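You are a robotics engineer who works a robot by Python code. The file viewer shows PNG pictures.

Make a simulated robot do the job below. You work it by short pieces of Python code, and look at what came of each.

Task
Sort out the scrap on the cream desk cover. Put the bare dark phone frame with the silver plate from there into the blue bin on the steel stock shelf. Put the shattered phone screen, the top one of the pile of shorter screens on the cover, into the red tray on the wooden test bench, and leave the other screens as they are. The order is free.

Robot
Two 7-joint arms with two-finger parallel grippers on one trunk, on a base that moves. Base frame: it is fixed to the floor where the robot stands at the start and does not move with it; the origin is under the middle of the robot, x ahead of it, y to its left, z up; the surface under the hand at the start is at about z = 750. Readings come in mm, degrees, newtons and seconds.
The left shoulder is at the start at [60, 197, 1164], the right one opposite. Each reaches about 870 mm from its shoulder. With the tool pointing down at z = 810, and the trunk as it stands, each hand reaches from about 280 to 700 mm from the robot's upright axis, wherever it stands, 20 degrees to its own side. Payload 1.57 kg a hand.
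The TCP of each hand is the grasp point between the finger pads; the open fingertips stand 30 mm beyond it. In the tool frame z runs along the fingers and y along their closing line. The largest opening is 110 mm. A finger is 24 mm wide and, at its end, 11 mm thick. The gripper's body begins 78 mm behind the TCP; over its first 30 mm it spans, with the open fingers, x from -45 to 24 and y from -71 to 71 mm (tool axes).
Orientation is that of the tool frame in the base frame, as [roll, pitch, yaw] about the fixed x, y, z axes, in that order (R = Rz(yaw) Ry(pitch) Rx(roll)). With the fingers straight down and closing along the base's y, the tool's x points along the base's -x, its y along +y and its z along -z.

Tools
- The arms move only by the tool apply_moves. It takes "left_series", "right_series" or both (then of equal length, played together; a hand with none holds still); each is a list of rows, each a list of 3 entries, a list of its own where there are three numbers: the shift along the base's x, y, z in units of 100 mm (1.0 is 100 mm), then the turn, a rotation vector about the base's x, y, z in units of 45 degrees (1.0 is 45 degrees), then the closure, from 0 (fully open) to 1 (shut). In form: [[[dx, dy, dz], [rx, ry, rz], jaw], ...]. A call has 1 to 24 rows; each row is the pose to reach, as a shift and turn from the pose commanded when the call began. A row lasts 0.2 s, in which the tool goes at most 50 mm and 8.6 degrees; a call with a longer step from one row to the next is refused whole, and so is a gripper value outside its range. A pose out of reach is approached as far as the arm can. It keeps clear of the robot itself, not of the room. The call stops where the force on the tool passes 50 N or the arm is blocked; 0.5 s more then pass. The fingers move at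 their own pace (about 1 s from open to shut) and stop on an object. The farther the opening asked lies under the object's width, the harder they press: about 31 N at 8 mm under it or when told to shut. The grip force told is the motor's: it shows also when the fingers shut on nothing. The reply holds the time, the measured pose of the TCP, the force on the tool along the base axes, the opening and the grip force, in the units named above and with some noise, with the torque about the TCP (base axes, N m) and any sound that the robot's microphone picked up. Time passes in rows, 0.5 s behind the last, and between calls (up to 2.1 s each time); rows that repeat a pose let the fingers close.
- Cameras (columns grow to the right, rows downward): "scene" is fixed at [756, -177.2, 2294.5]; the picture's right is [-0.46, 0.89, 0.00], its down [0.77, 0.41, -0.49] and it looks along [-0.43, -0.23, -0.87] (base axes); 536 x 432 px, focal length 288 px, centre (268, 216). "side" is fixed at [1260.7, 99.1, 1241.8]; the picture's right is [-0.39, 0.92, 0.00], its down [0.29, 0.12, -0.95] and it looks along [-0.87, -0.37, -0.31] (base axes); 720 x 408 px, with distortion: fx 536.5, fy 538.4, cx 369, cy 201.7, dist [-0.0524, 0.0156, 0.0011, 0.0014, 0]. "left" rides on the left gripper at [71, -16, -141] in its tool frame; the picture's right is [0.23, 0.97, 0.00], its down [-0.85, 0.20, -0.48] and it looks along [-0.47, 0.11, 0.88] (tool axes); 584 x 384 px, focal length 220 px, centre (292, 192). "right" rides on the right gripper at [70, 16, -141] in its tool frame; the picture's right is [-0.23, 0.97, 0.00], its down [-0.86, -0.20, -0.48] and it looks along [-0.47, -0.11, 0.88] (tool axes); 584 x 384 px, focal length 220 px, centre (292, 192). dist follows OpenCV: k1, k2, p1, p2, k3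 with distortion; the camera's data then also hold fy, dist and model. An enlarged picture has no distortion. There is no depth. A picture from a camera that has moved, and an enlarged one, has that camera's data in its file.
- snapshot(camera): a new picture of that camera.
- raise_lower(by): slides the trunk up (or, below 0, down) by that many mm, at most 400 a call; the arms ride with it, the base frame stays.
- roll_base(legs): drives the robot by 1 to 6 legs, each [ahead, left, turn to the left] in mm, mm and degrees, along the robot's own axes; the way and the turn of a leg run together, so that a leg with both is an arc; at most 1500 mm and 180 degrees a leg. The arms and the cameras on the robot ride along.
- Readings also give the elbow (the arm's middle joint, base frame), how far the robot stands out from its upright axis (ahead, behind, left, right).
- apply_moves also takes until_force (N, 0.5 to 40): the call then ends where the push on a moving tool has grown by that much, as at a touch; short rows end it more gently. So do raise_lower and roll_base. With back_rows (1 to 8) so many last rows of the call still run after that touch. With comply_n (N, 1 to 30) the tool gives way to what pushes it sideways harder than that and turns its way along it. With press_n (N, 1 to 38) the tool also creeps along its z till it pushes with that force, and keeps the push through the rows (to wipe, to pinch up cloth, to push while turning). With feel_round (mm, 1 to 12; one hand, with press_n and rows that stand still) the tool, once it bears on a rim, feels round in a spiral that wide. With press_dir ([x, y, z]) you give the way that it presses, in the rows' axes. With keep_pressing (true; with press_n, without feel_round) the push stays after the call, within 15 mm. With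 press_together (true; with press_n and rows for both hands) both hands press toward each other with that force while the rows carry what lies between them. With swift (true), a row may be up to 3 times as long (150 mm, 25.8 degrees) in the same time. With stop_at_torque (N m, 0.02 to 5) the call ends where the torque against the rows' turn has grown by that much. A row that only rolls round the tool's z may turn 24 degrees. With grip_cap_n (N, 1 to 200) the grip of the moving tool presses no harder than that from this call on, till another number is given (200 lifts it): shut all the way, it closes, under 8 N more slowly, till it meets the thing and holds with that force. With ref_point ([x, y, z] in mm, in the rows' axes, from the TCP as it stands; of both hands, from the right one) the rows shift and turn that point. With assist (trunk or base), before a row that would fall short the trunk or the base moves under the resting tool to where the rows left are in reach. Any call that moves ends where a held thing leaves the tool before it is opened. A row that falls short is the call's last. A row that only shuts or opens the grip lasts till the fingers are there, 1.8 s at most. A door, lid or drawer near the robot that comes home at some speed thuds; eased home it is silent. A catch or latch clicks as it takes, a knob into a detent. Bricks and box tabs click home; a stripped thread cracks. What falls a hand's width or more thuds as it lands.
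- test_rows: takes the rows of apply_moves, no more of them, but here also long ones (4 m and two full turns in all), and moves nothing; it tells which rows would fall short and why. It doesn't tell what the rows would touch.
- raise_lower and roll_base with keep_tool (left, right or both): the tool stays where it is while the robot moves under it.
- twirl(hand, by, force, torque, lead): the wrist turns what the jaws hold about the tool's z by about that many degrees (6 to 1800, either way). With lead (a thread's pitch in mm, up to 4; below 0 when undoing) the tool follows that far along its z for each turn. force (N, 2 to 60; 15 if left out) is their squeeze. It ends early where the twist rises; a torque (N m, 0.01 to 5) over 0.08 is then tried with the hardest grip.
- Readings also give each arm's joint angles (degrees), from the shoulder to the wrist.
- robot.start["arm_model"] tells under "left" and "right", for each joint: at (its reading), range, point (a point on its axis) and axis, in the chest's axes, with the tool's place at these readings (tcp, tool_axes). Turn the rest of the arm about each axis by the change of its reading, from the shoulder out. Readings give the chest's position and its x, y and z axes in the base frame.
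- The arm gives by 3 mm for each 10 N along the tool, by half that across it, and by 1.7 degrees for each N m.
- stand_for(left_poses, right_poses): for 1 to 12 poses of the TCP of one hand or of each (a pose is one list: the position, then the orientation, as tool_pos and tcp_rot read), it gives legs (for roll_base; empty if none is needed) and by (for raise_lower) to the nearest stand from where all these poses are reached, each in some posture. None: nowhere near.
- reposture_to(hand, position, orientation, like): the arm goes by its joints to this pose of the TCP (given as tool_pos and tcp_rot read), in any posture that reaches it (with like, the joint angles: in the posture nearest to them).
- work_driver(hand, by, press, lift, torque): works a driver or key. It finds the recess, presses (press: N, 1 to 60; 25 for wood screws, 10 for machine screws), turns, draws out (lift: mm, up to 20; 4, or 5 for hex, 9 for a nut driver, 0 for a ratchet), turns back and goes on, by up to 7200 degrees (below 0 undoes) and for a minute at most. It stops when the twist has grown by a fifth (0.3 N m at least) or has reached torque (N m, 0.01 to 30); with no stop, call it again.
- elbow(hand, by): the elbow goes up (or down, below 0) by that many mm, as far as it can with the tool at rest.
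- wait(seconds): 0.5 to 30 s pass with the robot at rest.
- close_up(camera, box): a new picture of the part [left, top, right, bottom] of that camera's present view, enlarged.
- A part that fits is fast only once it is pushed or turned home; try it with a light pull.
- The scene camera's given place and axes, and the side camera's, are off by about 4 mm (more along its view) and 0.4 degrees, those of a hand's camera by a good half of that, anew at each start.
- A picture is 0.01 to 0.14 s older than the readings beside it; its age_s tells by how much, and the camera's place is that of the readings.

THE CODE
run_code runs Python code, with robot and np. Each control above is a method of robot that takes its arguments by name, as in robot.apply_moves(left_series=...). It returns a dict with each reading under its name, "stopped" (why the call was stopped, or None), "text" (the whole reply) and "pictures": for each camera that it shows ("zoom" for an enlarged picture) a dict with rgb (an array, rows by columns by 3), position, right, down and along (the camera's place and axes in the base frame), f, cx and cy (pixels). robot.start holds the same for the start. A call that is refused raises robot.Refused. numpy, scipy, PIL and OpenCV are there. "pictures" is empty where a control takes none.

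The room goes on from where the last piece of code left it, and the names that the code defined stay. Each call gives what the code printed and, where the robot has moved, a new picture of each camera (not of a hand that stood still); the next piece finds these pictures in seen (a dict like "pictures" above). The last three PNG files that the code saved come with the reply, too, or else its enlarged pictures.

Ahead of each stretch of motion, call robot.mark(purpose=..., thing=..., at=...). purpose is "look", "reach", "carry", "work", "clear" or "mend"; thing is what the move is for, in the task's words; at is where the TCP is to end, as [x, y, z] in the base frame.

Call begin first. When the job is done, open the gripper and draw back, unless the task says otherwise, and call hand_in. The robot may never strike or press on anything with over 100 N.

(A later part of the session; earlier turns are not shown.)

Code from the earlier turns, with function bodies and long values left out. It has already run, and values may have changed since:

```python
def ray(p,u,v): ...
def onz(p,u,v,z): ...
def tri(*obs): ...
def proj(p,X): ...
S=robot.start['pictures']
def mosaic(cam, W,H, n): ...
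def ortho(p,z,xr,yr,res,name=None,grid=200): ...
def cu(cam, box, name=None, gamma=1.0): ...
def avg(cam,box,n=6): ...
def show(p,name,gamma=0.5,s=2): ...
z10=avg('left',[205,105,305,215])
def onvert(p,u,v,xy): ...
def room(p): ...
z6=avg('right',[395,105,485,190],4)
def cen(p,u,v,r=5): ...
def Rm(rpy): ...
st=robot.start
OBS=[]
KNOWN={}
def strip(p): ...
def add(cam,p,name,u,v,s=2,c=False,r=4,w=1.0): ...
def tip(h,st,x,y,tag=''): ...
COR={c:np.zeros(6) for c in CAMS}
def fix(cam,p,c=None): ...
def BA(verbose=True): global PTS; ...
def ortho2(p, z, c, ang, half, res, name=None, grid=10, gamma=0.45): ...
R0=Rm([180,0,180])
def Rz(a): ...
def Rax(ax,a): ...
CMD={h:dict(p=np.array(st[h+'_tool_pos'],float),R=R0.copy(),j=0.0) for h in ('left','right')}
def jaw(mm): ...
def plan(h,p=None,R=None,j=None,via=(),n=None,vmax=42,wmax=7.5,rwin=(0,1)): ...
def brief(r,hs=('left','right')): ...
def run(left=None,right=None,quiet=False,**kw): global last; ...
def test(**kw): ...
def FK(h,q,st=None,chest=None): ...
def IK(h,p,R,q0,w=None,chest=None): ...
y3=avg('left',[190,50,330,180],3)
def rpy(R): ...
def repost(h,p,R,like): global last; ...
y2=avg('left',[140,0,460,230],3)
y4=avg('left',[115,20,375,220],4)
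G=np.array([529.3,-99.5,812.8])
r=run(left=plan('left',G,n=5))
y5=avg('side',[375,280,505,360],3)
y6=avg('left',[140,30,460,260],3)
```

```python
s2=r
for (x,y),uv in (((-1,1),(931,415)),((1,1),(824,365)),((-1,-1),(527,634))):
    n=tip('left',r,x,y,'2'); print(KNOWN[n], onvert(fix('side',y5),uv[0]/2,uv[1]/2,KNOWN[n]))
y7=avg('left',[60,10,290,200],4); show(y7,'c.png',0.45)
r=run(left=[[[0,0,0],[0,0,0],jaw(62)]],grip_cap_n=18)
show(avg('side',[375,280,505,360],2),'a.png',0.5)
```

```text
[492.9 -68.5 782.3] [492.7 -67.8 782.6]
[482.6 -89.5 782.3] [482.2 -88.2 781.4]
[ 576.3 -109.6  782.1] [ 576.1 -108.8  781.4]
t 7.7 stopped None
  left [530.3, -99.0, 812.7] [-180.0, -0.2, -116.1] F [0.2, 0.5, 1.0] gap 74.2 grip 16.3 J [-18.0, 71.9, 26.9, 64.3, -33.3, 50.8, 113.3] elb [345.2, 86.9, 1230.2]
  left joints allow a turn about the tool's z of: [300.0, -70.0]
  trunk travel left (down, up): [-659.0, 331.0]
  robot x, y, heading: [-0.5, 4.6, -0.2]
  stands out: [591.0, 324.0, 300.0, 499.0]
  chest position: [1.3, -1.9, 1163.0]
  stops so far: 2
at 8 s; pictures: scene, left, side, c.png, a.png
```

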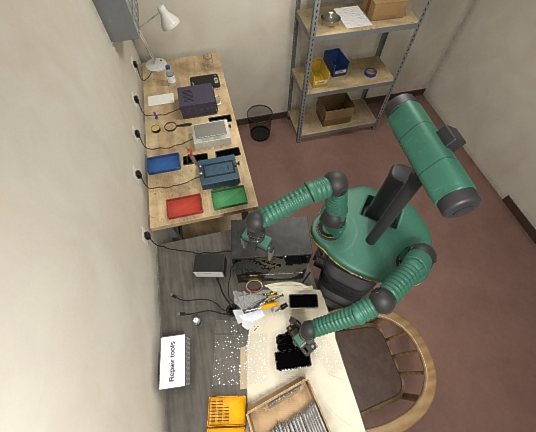

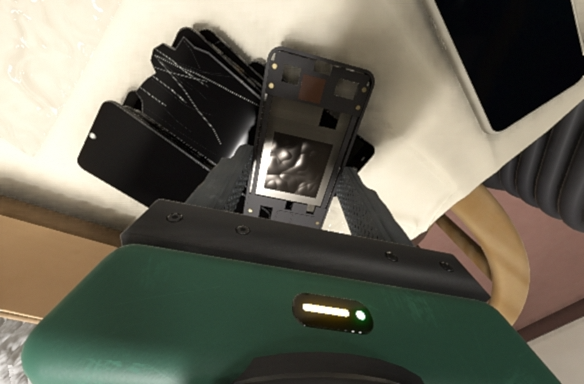

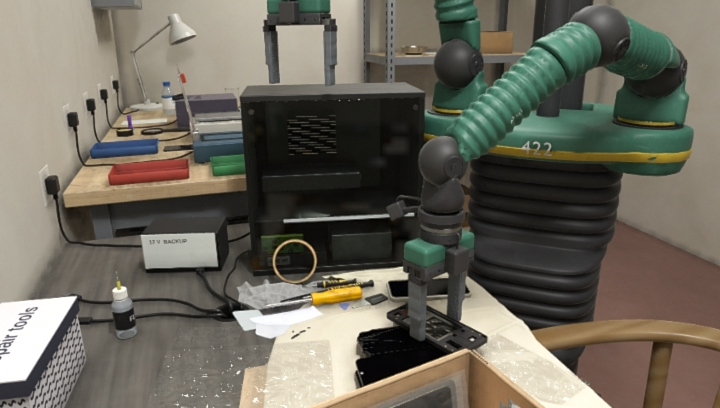

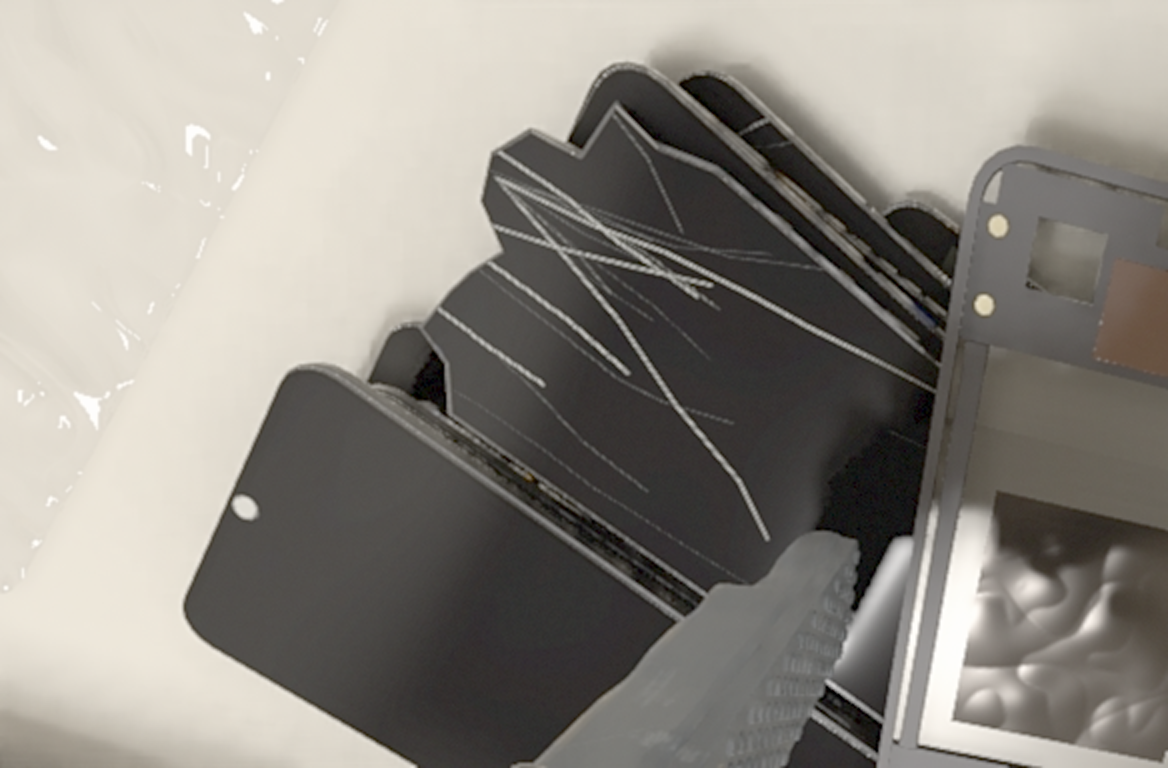

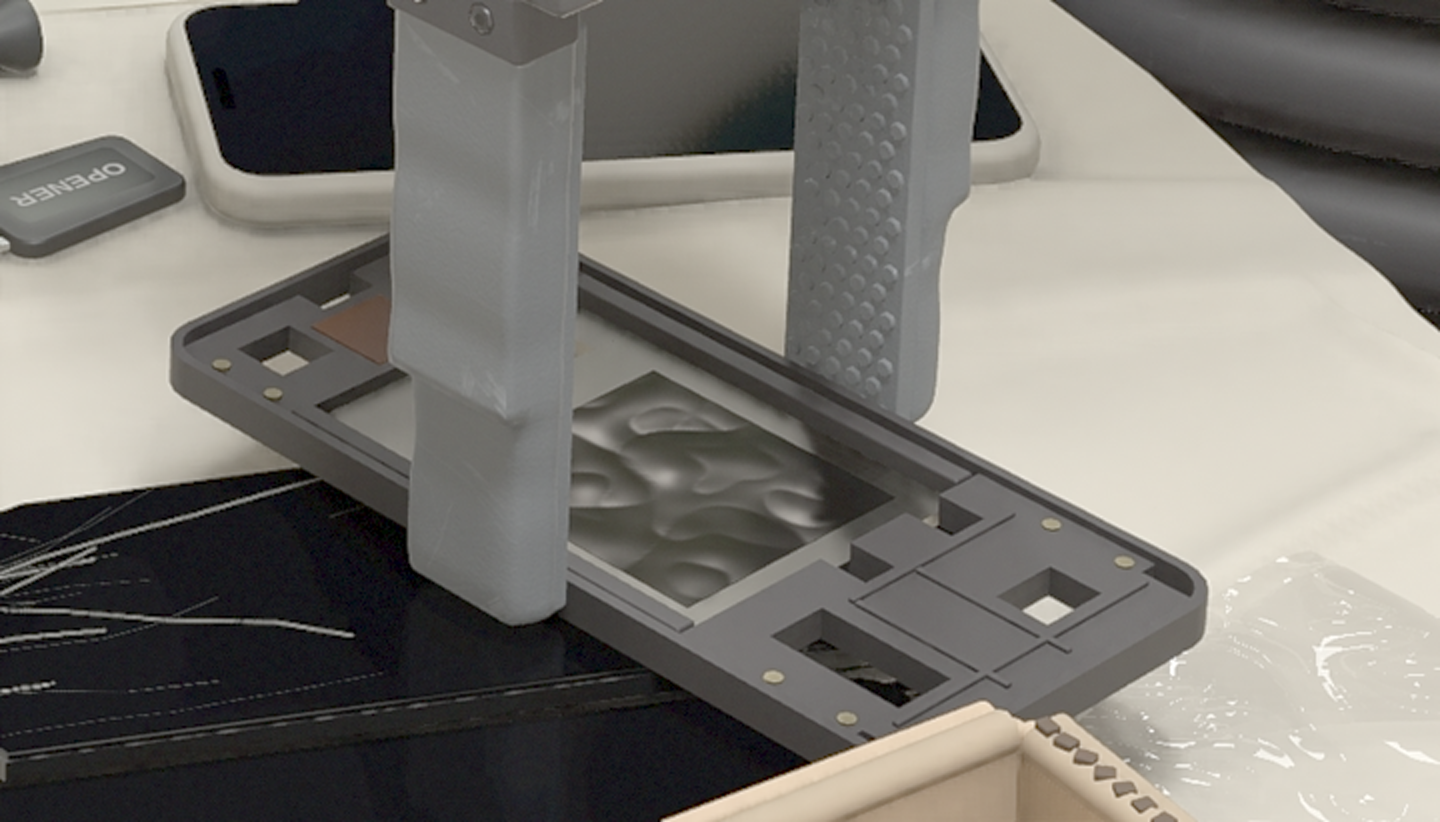

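```python
LP=np.array([400.,200.,1000.])
robot.mark(purpose='carry',thing='bare dark phone frame with the silver plate',at=LP.tolist())
rows=plan('left',LP,R0,via=[G+[0,0,110],[490,30,1000]],rwin=(0.12,1),vmax=36)
print(len(rows),test(left=rows))
r=run(left=rows)
w1=avg('scene',[270,315,324,374],6); show(w1,'a.png',0.45)
w2=avg('side',[348,315,468,383],6); show(w2,'b.png',0.45)
w3=avg('right',[400,105,480,175],6); show(w3,'c.png',0.45)
```

```text
17 every row is in reach
t 9.7 stopped stopped in row 8 (left hand): the held thing left the tool; the commanded pose is now the measured one
  left [501.0, -11.8, 972.3] [180.0, 0.1, -140.4] F [-0.5, 0.8, -0.2] gap 62.5 grip 0.0 J [1.7, 45.6, 39.9, 89.9, -33.3, 56.7, 88.0] elb [299.8, 181.7, 1359.8]
  left joints allow a turn about the tool's z of: [280.0, -110.0]
  trunk travel left (down, up): [-659.0, 331.0]
  robot x, y, heading: [-0.5, 4.7, -0.2]
  stands out: [555.0, 324.0, 300.0, 498.0]
  chest position: [2.2, 0.8, 1162.0]
  stops so far: 2
  stopped in row 8 (left hand): the held thing left the tool; the commanded pose is now the measured one
at 10 s; pictures: scene, left, side, a.png, b.png, c.png
```

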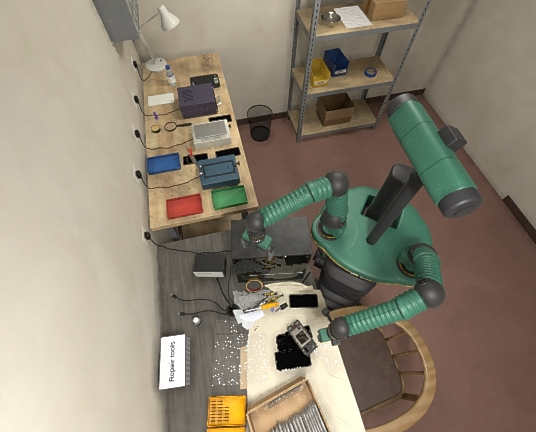

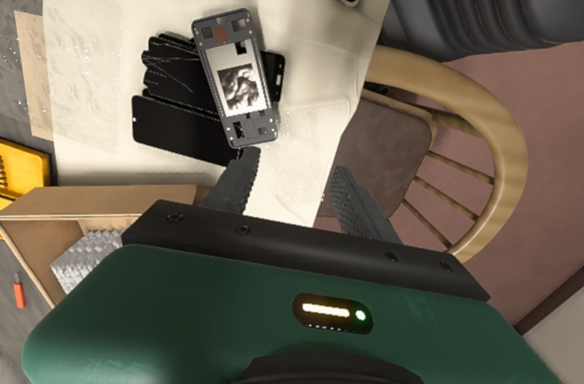

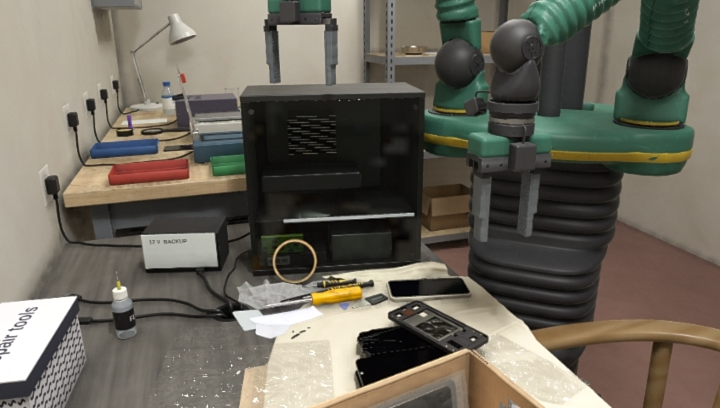

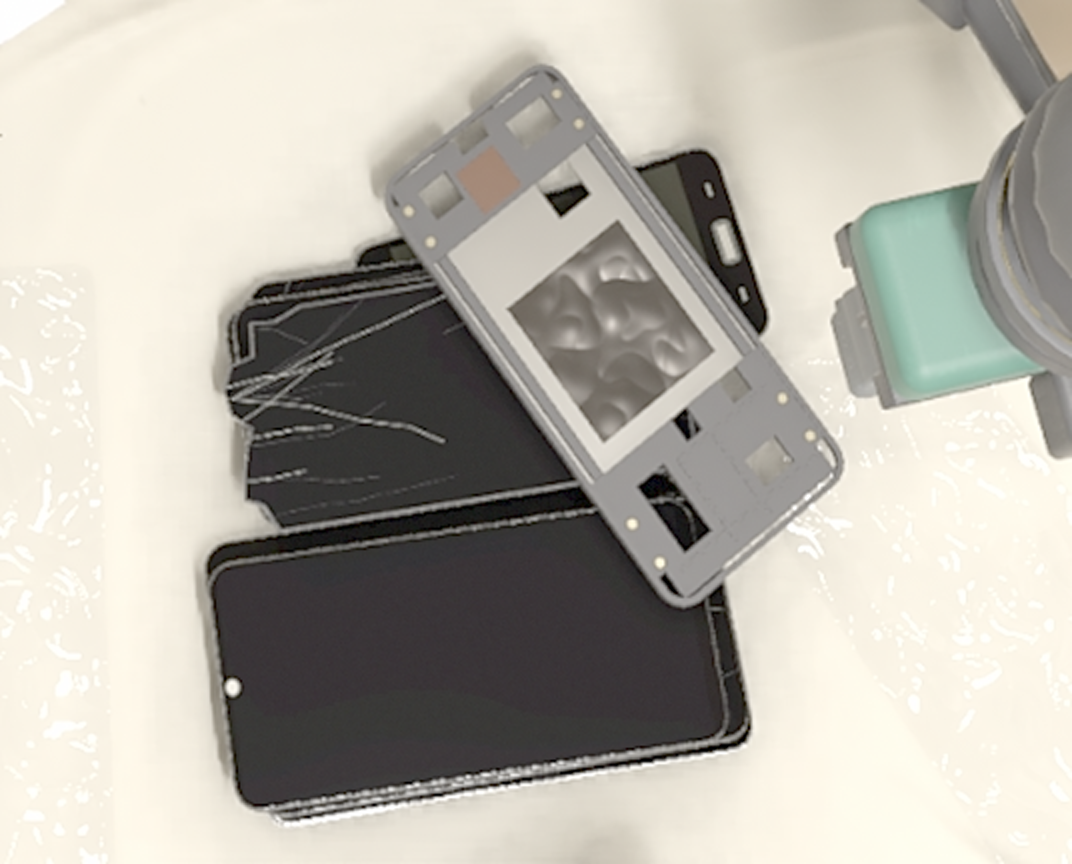

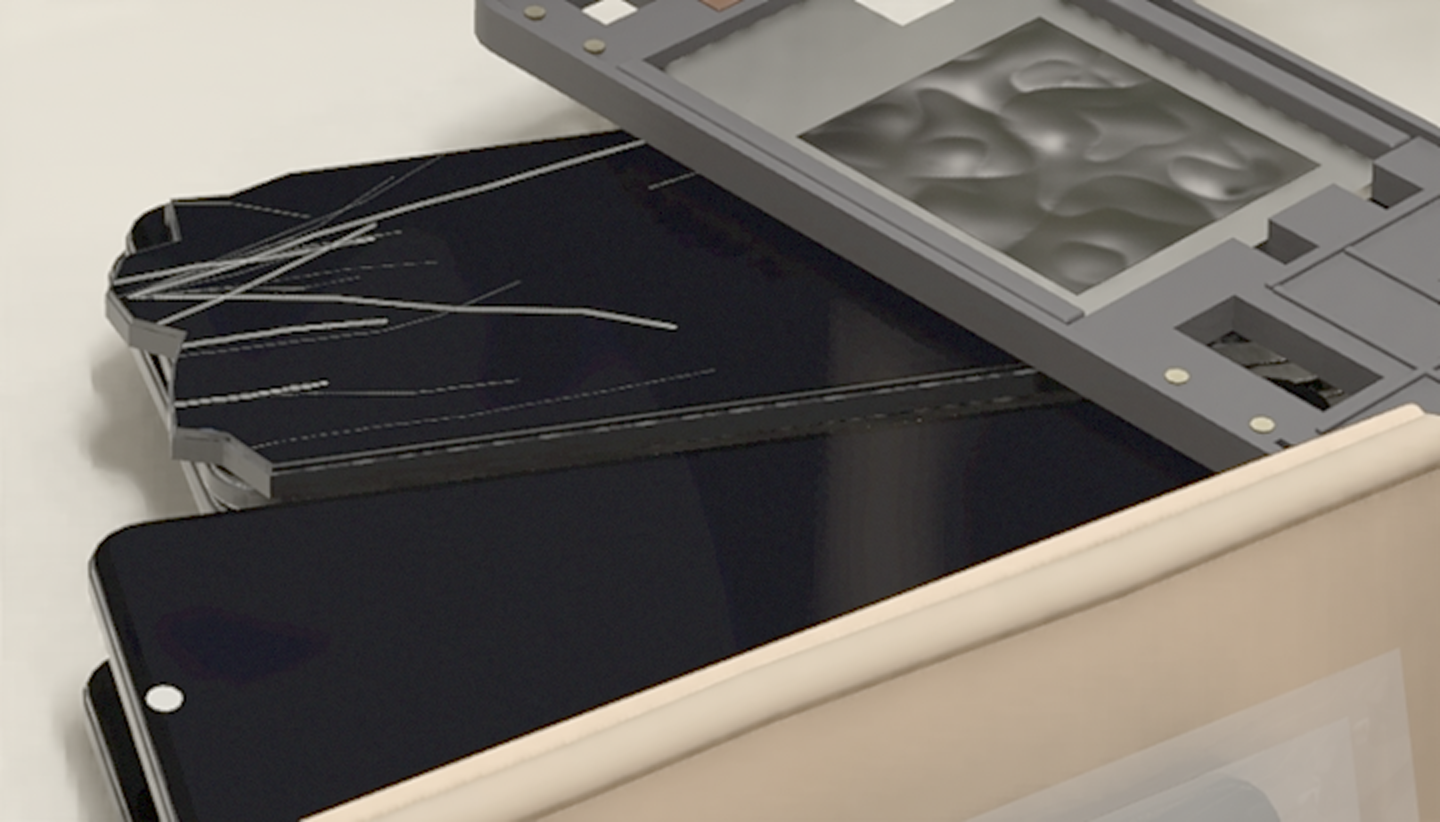

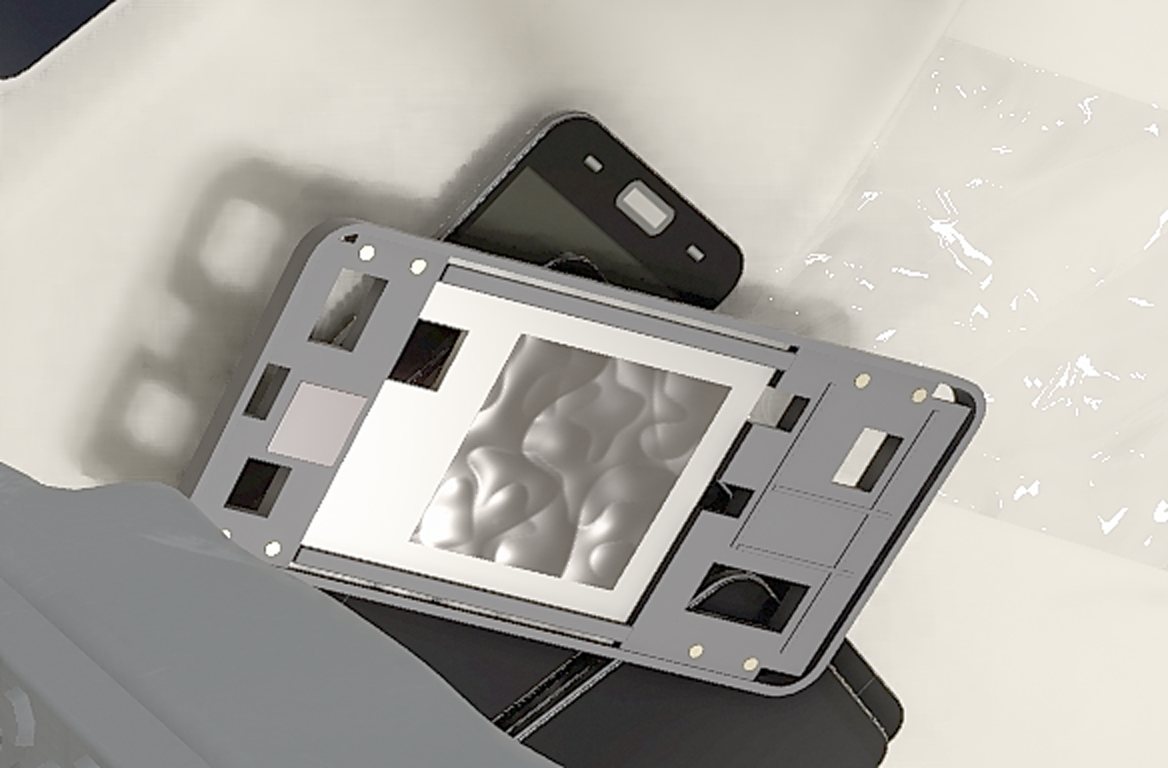

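```python
print(r['text'])
w4=avg('side',[375,280,505,360],3); show(w4,'a.png',0.5)
w5=avg('side',[455,190,565,252],3); show(w5,'b.png',0.6)
```

```text
time_s: 9.7
left_tool_pos: [501.0, -11.8, 972.3]
left_tcp_rot: [180.0, 0.1, -140.4]
left_ft_force: [-0.5, 0.8, -0.2]
left_wrist_torque: [0.0, -0.01, 0.0]
left_finger_gap: 62.5
left_grip_force: 0.0
left_joint angles: [1.7, 45.6, 39.9, 89.9, -33.3, 56.7, 88.0]
left_elbow: [299.8, 181.7, 1359.8]
right_tool_pos: [358.7, -426.9, 1167.3]
right_tcp_rot: [179.9, 0.1, -180.0]
right_ft_force: [0.1, 0.7, 0.3]
right_wrist_torque: [-0.02, 0.01, 0.0]
right_finger_gap: 110.0
right_grip_force: 0.0
right_joint angles: [27.4, 6.4, -11.1, 100.6, 1.4, 73.1, -38.9]
right_elbow: [118.1, -234.2, 1468.4]
left joints allow a turn about the tool's z of: [280.0, -110.0]
trunk travel left (down, up): [-659.0, 331.0]
robot x, y, heading: [-0.5, 4.7, -0.2]
stands out: [555.0, 324.0, 300.0, 498.0]
chest position: [2.2, 0.8, 1162.0]
chest axes: [[1.0, -0.0002, -0.0015], [0.0002, 1.0, 0.0003], [0.0015, -0.0003, 1.0]]
stops so far: 2
stopped in row 8 (left hand): the held thing left the tool; the commanded pose is now the measured one
at 10 s; pictures: a.png, b.png
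```

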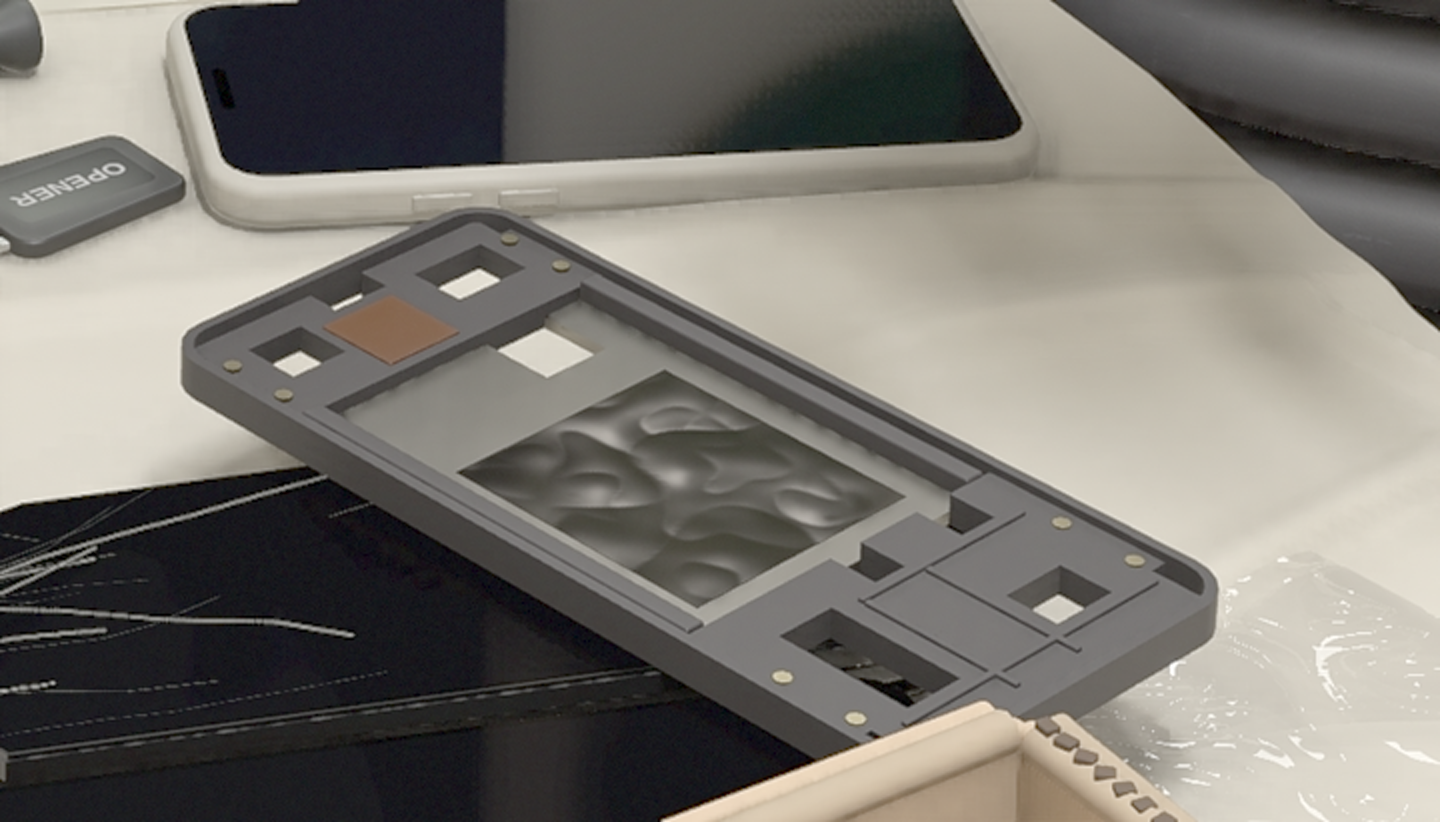

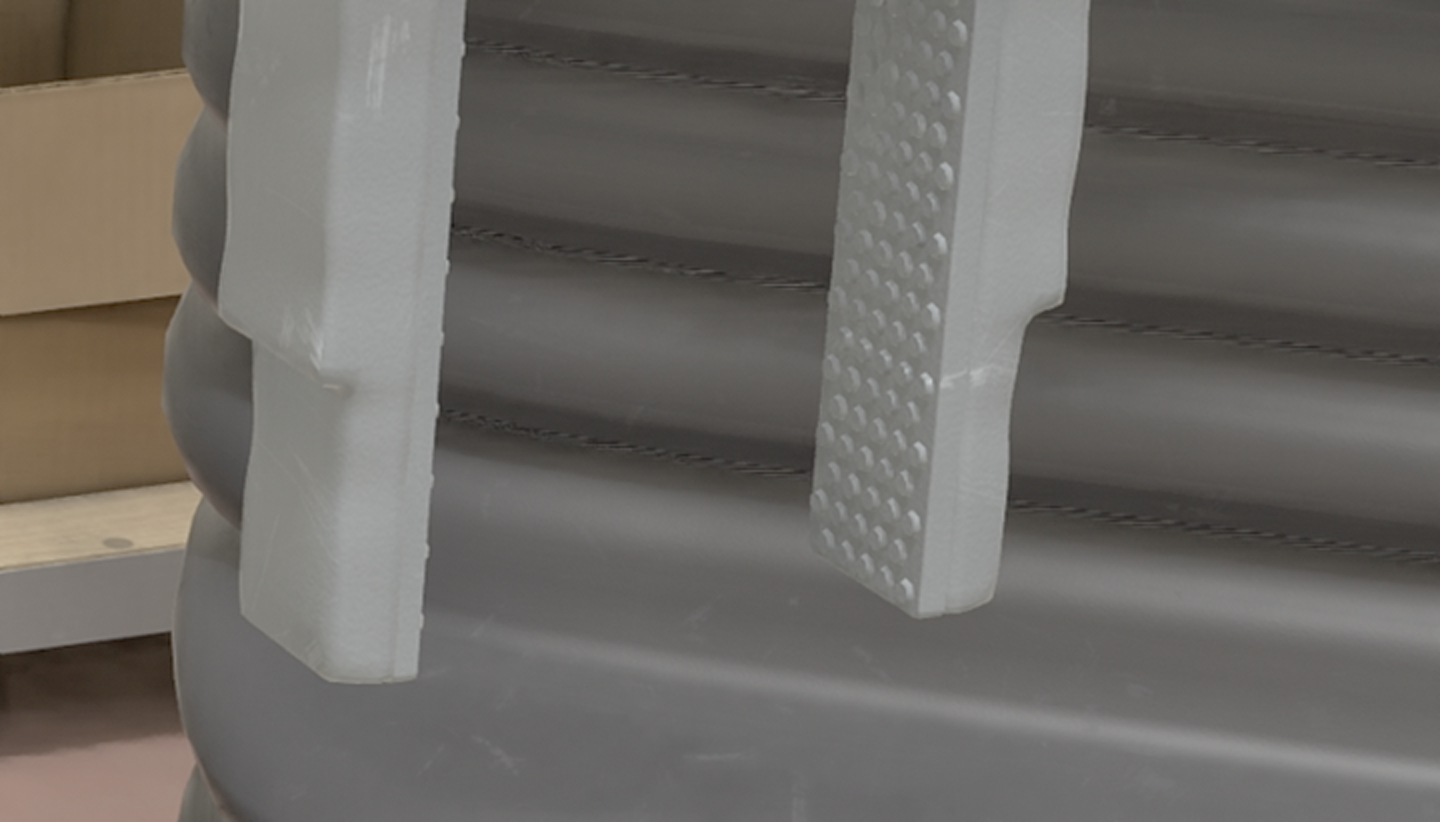

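```python
BA(False); print(COR, PTS['crack'],PTS['a'])
zd=np.mean([PTS[n][2] for n in 'abcdefgh'])
D={n:onz(fix('side',w4),(u+.5)/2,(v+.5)/2,zd) for n,(u,v) in dict(a=(510,239),c=(232,366),f=(856,719),h=(1135,560)).items()}
Dg={n:onz(fix('side',w4),(u+.5)/2,(v+.5)/2,zd) for n,(u,v) in dict(c=(222,365),f=(846,719),h=(1124,562)).items()}
print({n:D[n]-PTS[n] for n in D},{n:Dg[n]-PTS[n] for n in Dg})
fc=sum(D.values())/4; d=D['f']+D['h']-D['a']-D['c']; ang=np.degrees(np.arctan2(d[1],d[0])); print(fc,ang)
G=np.r_[fc[:2]+2*d[:2]/np.linalg.norm(d[:2]),812.3]; RG=Rz(ang)@R0; print(G)
rows=plan('left',G,RG,jaw(92),via=[G+[0,0,130],G+[0,0,60]],rwin=(0,0.7),vmax=30)
print(len(rows),test(left=rows))
robot.mark(purpose='mend',thing='bare dark phone frame with the silver plate',at=G.tolist())
r=run(left=rows)
show(avg('side',[375,280,505,360],2),'a.png',0.5)
```

```text
{'scene': array([ 0.7, -0.3, -5.7, -0.1,  0.2, -0.2]), 'side': array([-0.7, -0. , -3.3, -0.1, -0.1,  0.1]), 'left': array([-7.2,  3.2, -0.9,  0.1,  0.4, -0.1]), 'right': array([ 0.3,  1.4,  3.8, -0.1, -0. , -0.1])} [ 587.  -132.3  781.3] [ 471.  -146.8  786.9]
{'a': array([1.1, 1.4, 0.1]), 'c': array([0.7, 0.8, 0.2]), 'f': array([ 0.8,  0.3, -0.3]), 'h': array([ 1.1,  0.7, -0.1])} {'c': array([ 1. , -0.8,  0.2]), 'f': array([ 1.4, -1. , -0.3]), 'h': array([ 2.3, -0.8, -0.1])}
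[ 529.6 -100.6  787. ] 63.99109533158472
[530.4 -98.8 812.3]
10 every row is in reach
t 12.2 stopped None
  left [530.8, -99.7, 810.1] [-179.9, -0.2, -115.9] F [0.9, -0.6, 0.5] gap 90.2 grip 0.0 J [-17.8, 72.2, 27.4, 64.1, -34.1, 50.8, 113.8] elb [347.1, 87.8, 1227.8]
  left joints allow a turn about the tool's z of: [300.0, -70.0]
  trunk travel left (down, up): [-659.0, 331.0]
  robot x, y, heading: [-0.5, 4.6, -0.2]
  stands out: [592.0, 324.0, 300.0, 499.0]
  chest position: [2.6, -1.6, 1161.7]
  stops so far: 2
at 12 s; pictures: scene, left, side, a.png
```

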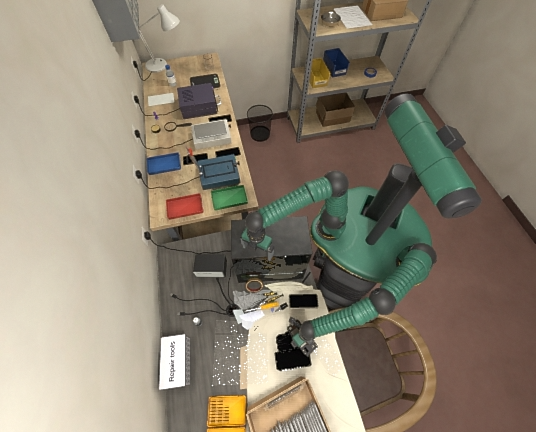

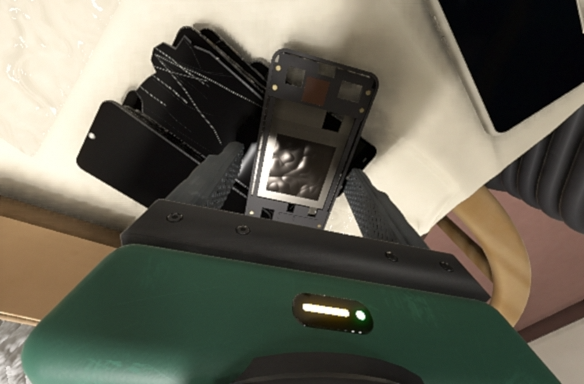

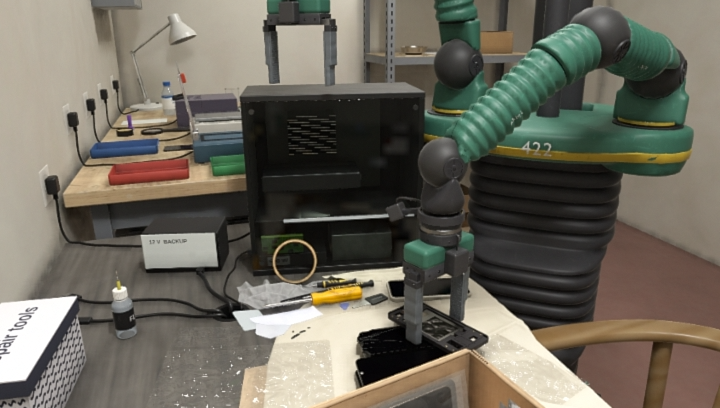

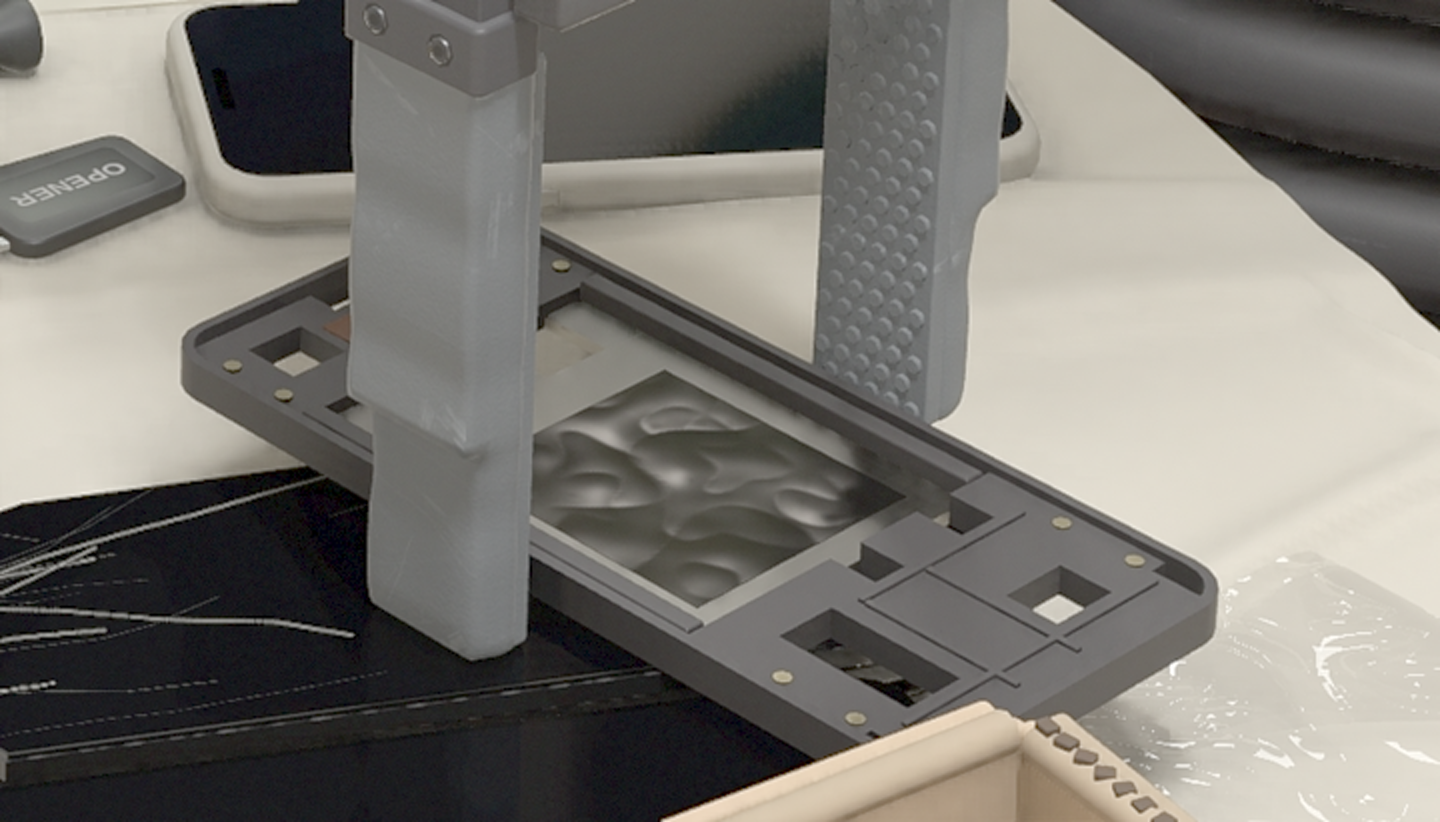

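```python
c0=CMD['left']['p'].copy()
print(robot.snapshot(camera='left')['pictures']['left']['position'])
r=run(left=[[[0,0,-0.007*i],[0,0,0],CMD['left']['j']] for i in range(1,9)],until_force=2.0)
print(robot.snapshot(camera='left')['pictures']['left']['position'])
show(avg('side',[375,280,505,360],2),'a.png',0.5)
```

```text
[ 514.9 -169.1  952.5]
t 13.9 stopped stopped in row 6 (left hand): the force on the tool changed by as much as was asked; the commanded pose now lies on the row's line, as far along as the tool got
  left [531.7, -98.7, 810.2] [-179.8, -0.2, -115.9] F [0.6, 0.2, 0.5] gap 92.9 grip 0.1 J [-17.8, 72.3, 27.3, 64.0, -34.1, 50.7, 113.8] elb [347.1, 87.8, 1227.8]
  left joints allow a turn about the tool's z of: [300.0, -70.0]
  trunk travel left (down, up): [-658.0, 332.0]
  robot x, y, heading: [-0.5, 4.6, -0.2]
  stands out: [593.0, 324.0, 300.0, 499.0]
  chest position: [2.5, -1.5, 1161.7]
  stops so far: 2
  stopped in row 6 (left hand): the force on the tool changed by as much as was asked; the commanded pose now lies on the row's line, as far along as the tool got
[ 515.4 -168.7  952. ]
at 14 s; pictures: scene, side, a.png
```

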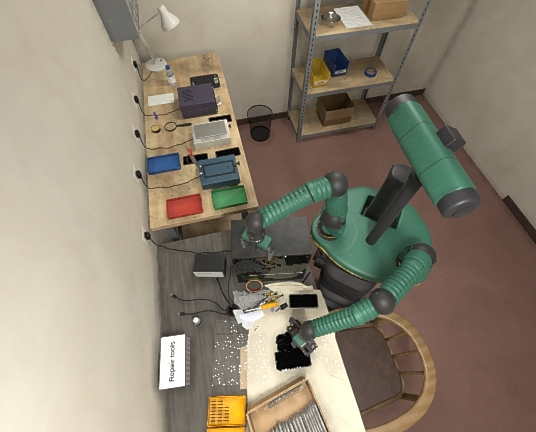

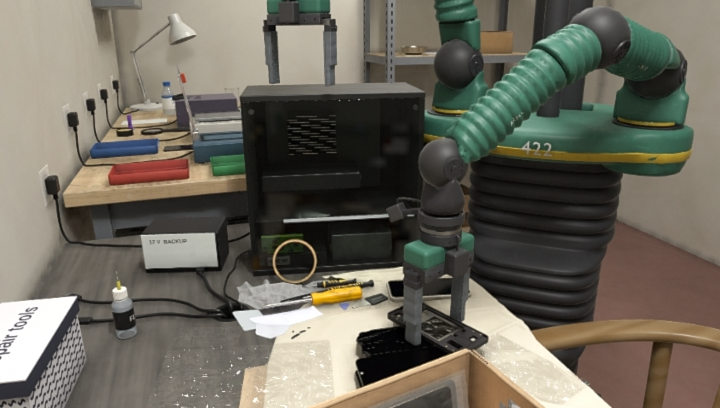

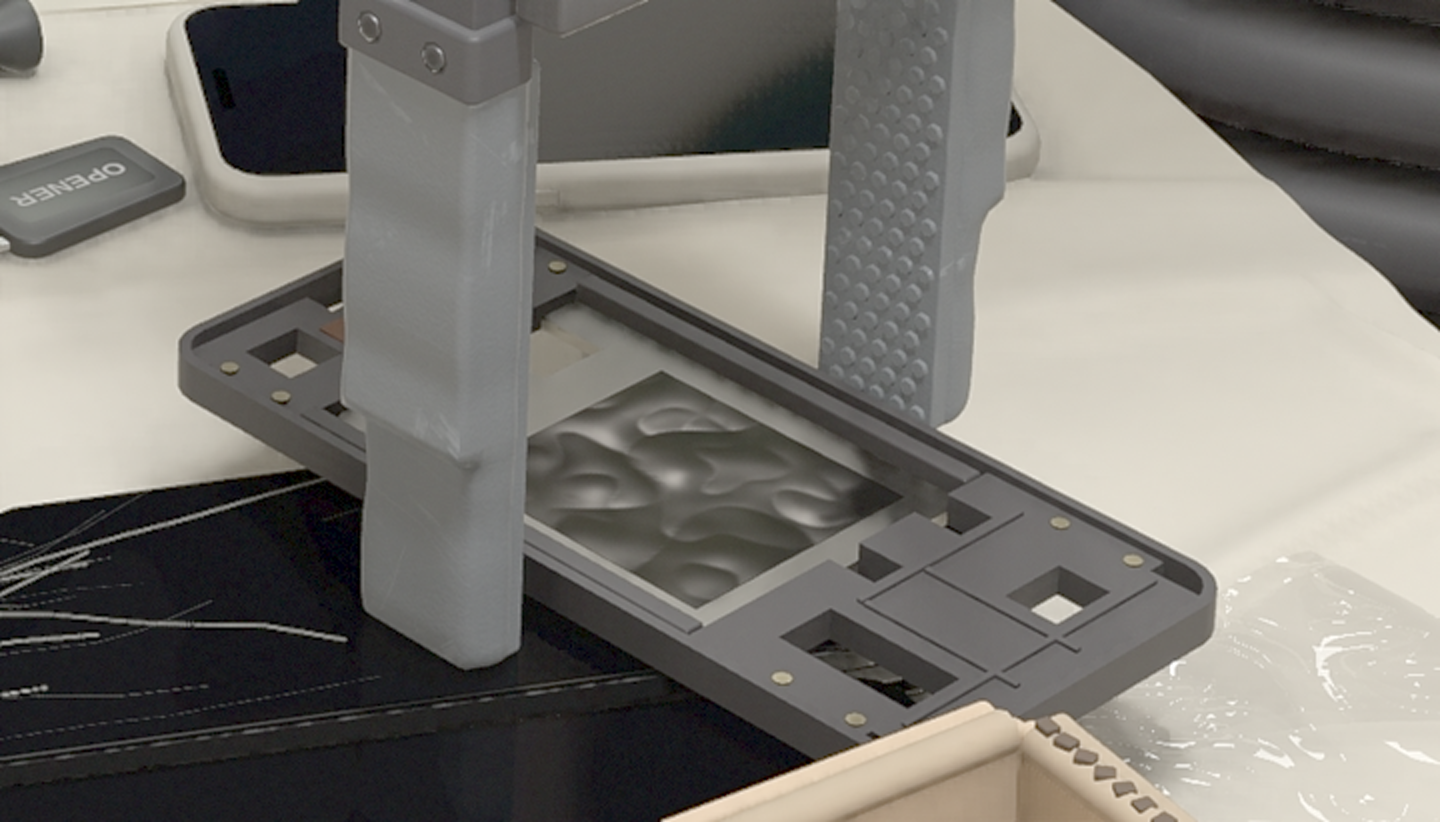

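```python
j0=CMD['left']['j']
r=run(left=[[[0,0,0.007],[0,0,0],j0],[[0,0,0.007],[0,0,0],1.0]],grip_cap_n=200)
show(avg('side',[375,280,505,360],2),'a.png',0.5)
robot.mark(purpose='carry',thing='bare dark phone frame with the silver plate',at=LP.tolist())
r=run(left=plan('left',CMD['left']['p']+[0,0,14],n=5))
show(avg('side',[375,280,505,360],2),'b.png',0.5)
```

```text
t 15.0 stopped None
  left [531.3, -99.9, 811.0] [179.9, -0.1, -115.9] F [0.8, 0.6, 0.4] gap 73.8 grip 31.2 J [-18.0, 72.3, 27.3, 63.7, -33.9, 51.2, 113.8] elb [347.1, 87.8, 1227.8]
  left joints allow a turn about the tool's z of: [300.0, -70.0]
  trunk travel left (down, up): [-658.0, 332.0]
  robot x, y, heading: [-0.5, 4.6, -0.2]
  stands out: [592.0, 324.0, 300.0, 499.0]
  chest position: [2.7, -1.6, 1161.7]
  stops so far: 2
t 16.3 stopped None
  left [531.0, -100.3, 824.6] [179.9, -0.1, -115.9] F [0.1, 0.6, -0.5] gap 73.8 grip 30.8 J [-17.7, 70.5, 27.5, 64.8, -33.4, 52.0, 113.7] elb [343.5, 90.8, 1234.7]
  left joints allow a turn about the tool's z of: [300.0, -70.0]
  trunk travel left (down, up): [-658.0, 332.0]
  robot x, y, heading: [-0.5, 4.6, -0.2]
  stands out: [592.0, 324.0, 300.0, 499.0]
  chest position: [2.7, -1.6, 1161.7]
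  stops so far: 2
at 16 s; pictures: scene, left, side, a.png, b.png
```

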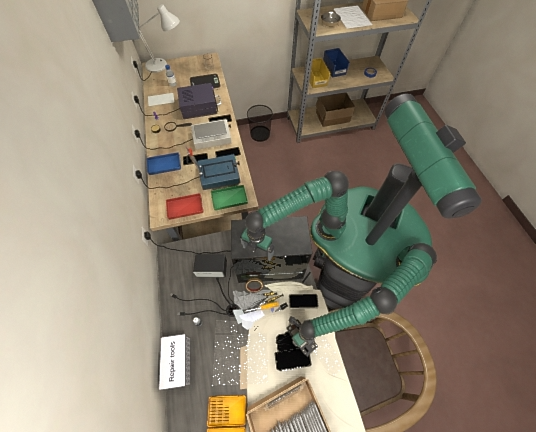

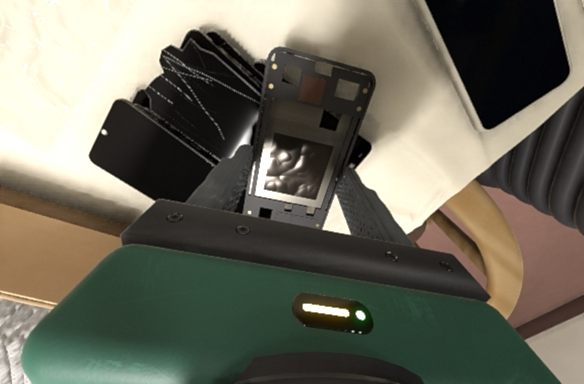

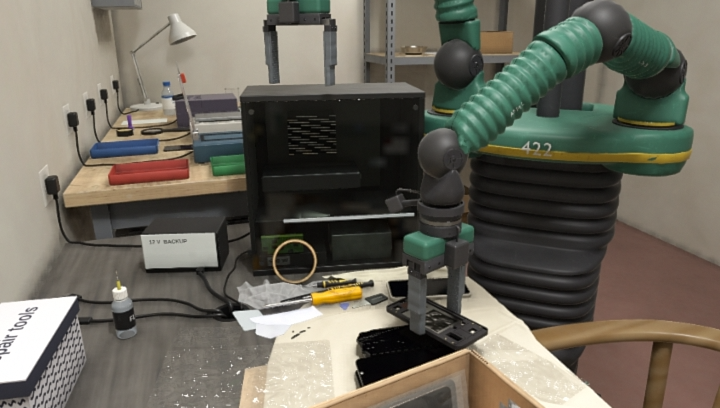

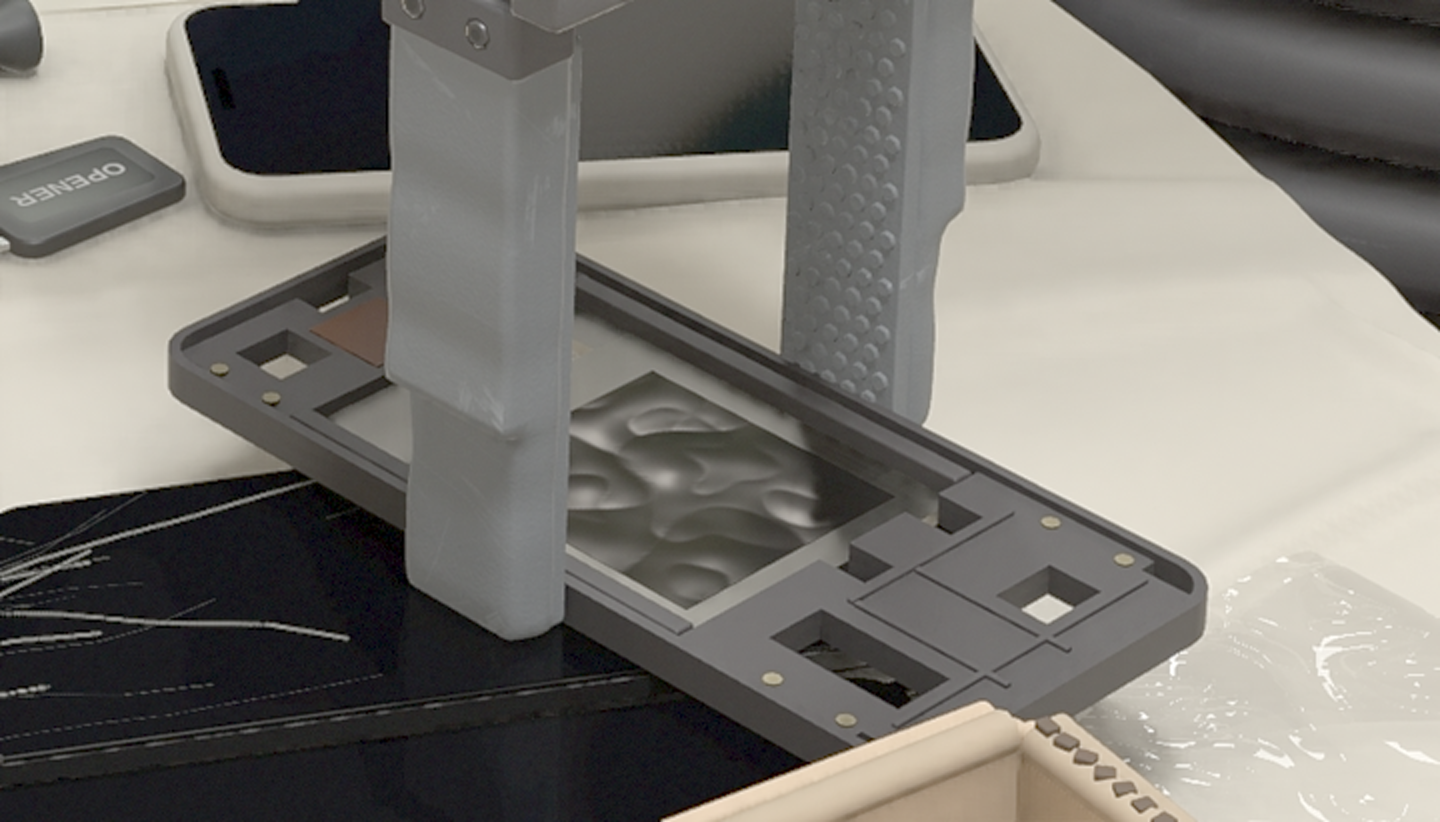

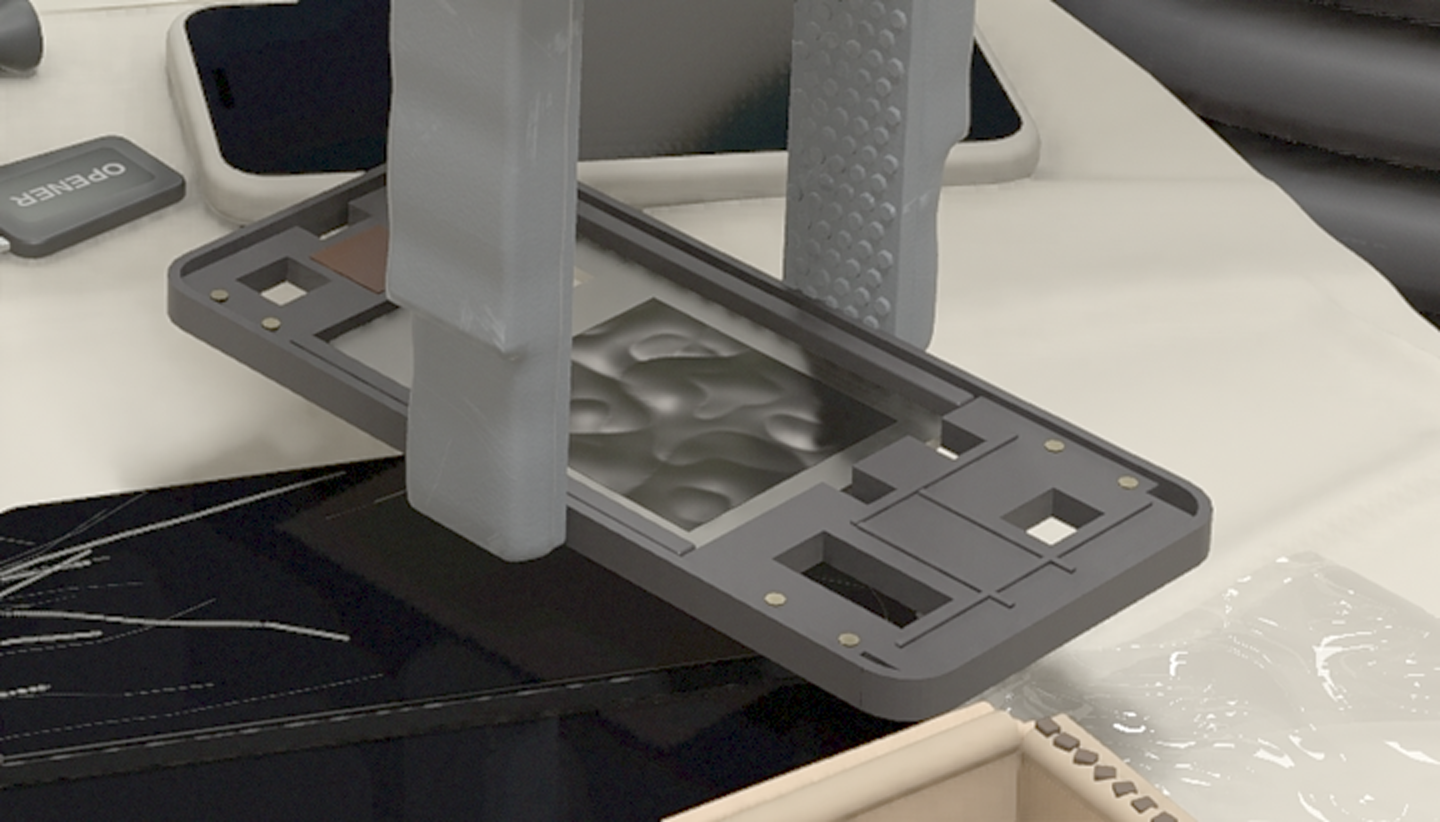

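```python
def dots(name=None):
    p=avg('left',[240,40,390,140],3)
    if name: show(p,name,0.6)
    return p
d0=dots('c.png')
rows=plan('left',[478,-10,900],Rz(45)@R0,via=[[528,-95,880]],rwin=(0.1,1),vmax=22)
print(len(rows),test(left=rows))
r=run(left=rows)
d1=dots('b.png')
w6=avg('left',[90,0,290,150],4); show(w6,'a.png',0.45)
```

```text
9 every row is in reach
t 18.4 stopped None
  left [476.8, -11.4, 901.3] [-180.0, 0.1, -135.2] F [-0.5, -0.1, 0.2] gap 73.8 grip 31.1 J [-2.2, 49.3, 33.5, 97.0, -36.5, 44.9, 98.1] elb [314.3, 168.2, 1342.4]
  left joints allow a turn about the tool's z of: [290.0, -100.0]
  trunk travel left (down, up): [-658.0, 332.0]
  robot x, y, heading: [-0.5, 4.6, -0.2]
  stands out: [534.0, 324.0, 300.0, 499.0]
  chest position: [3.0, -1.9, 1161.9]
  stops so far: 2
at 18 s; pictures: scene, left, side, c.png, b.png, a.png
```

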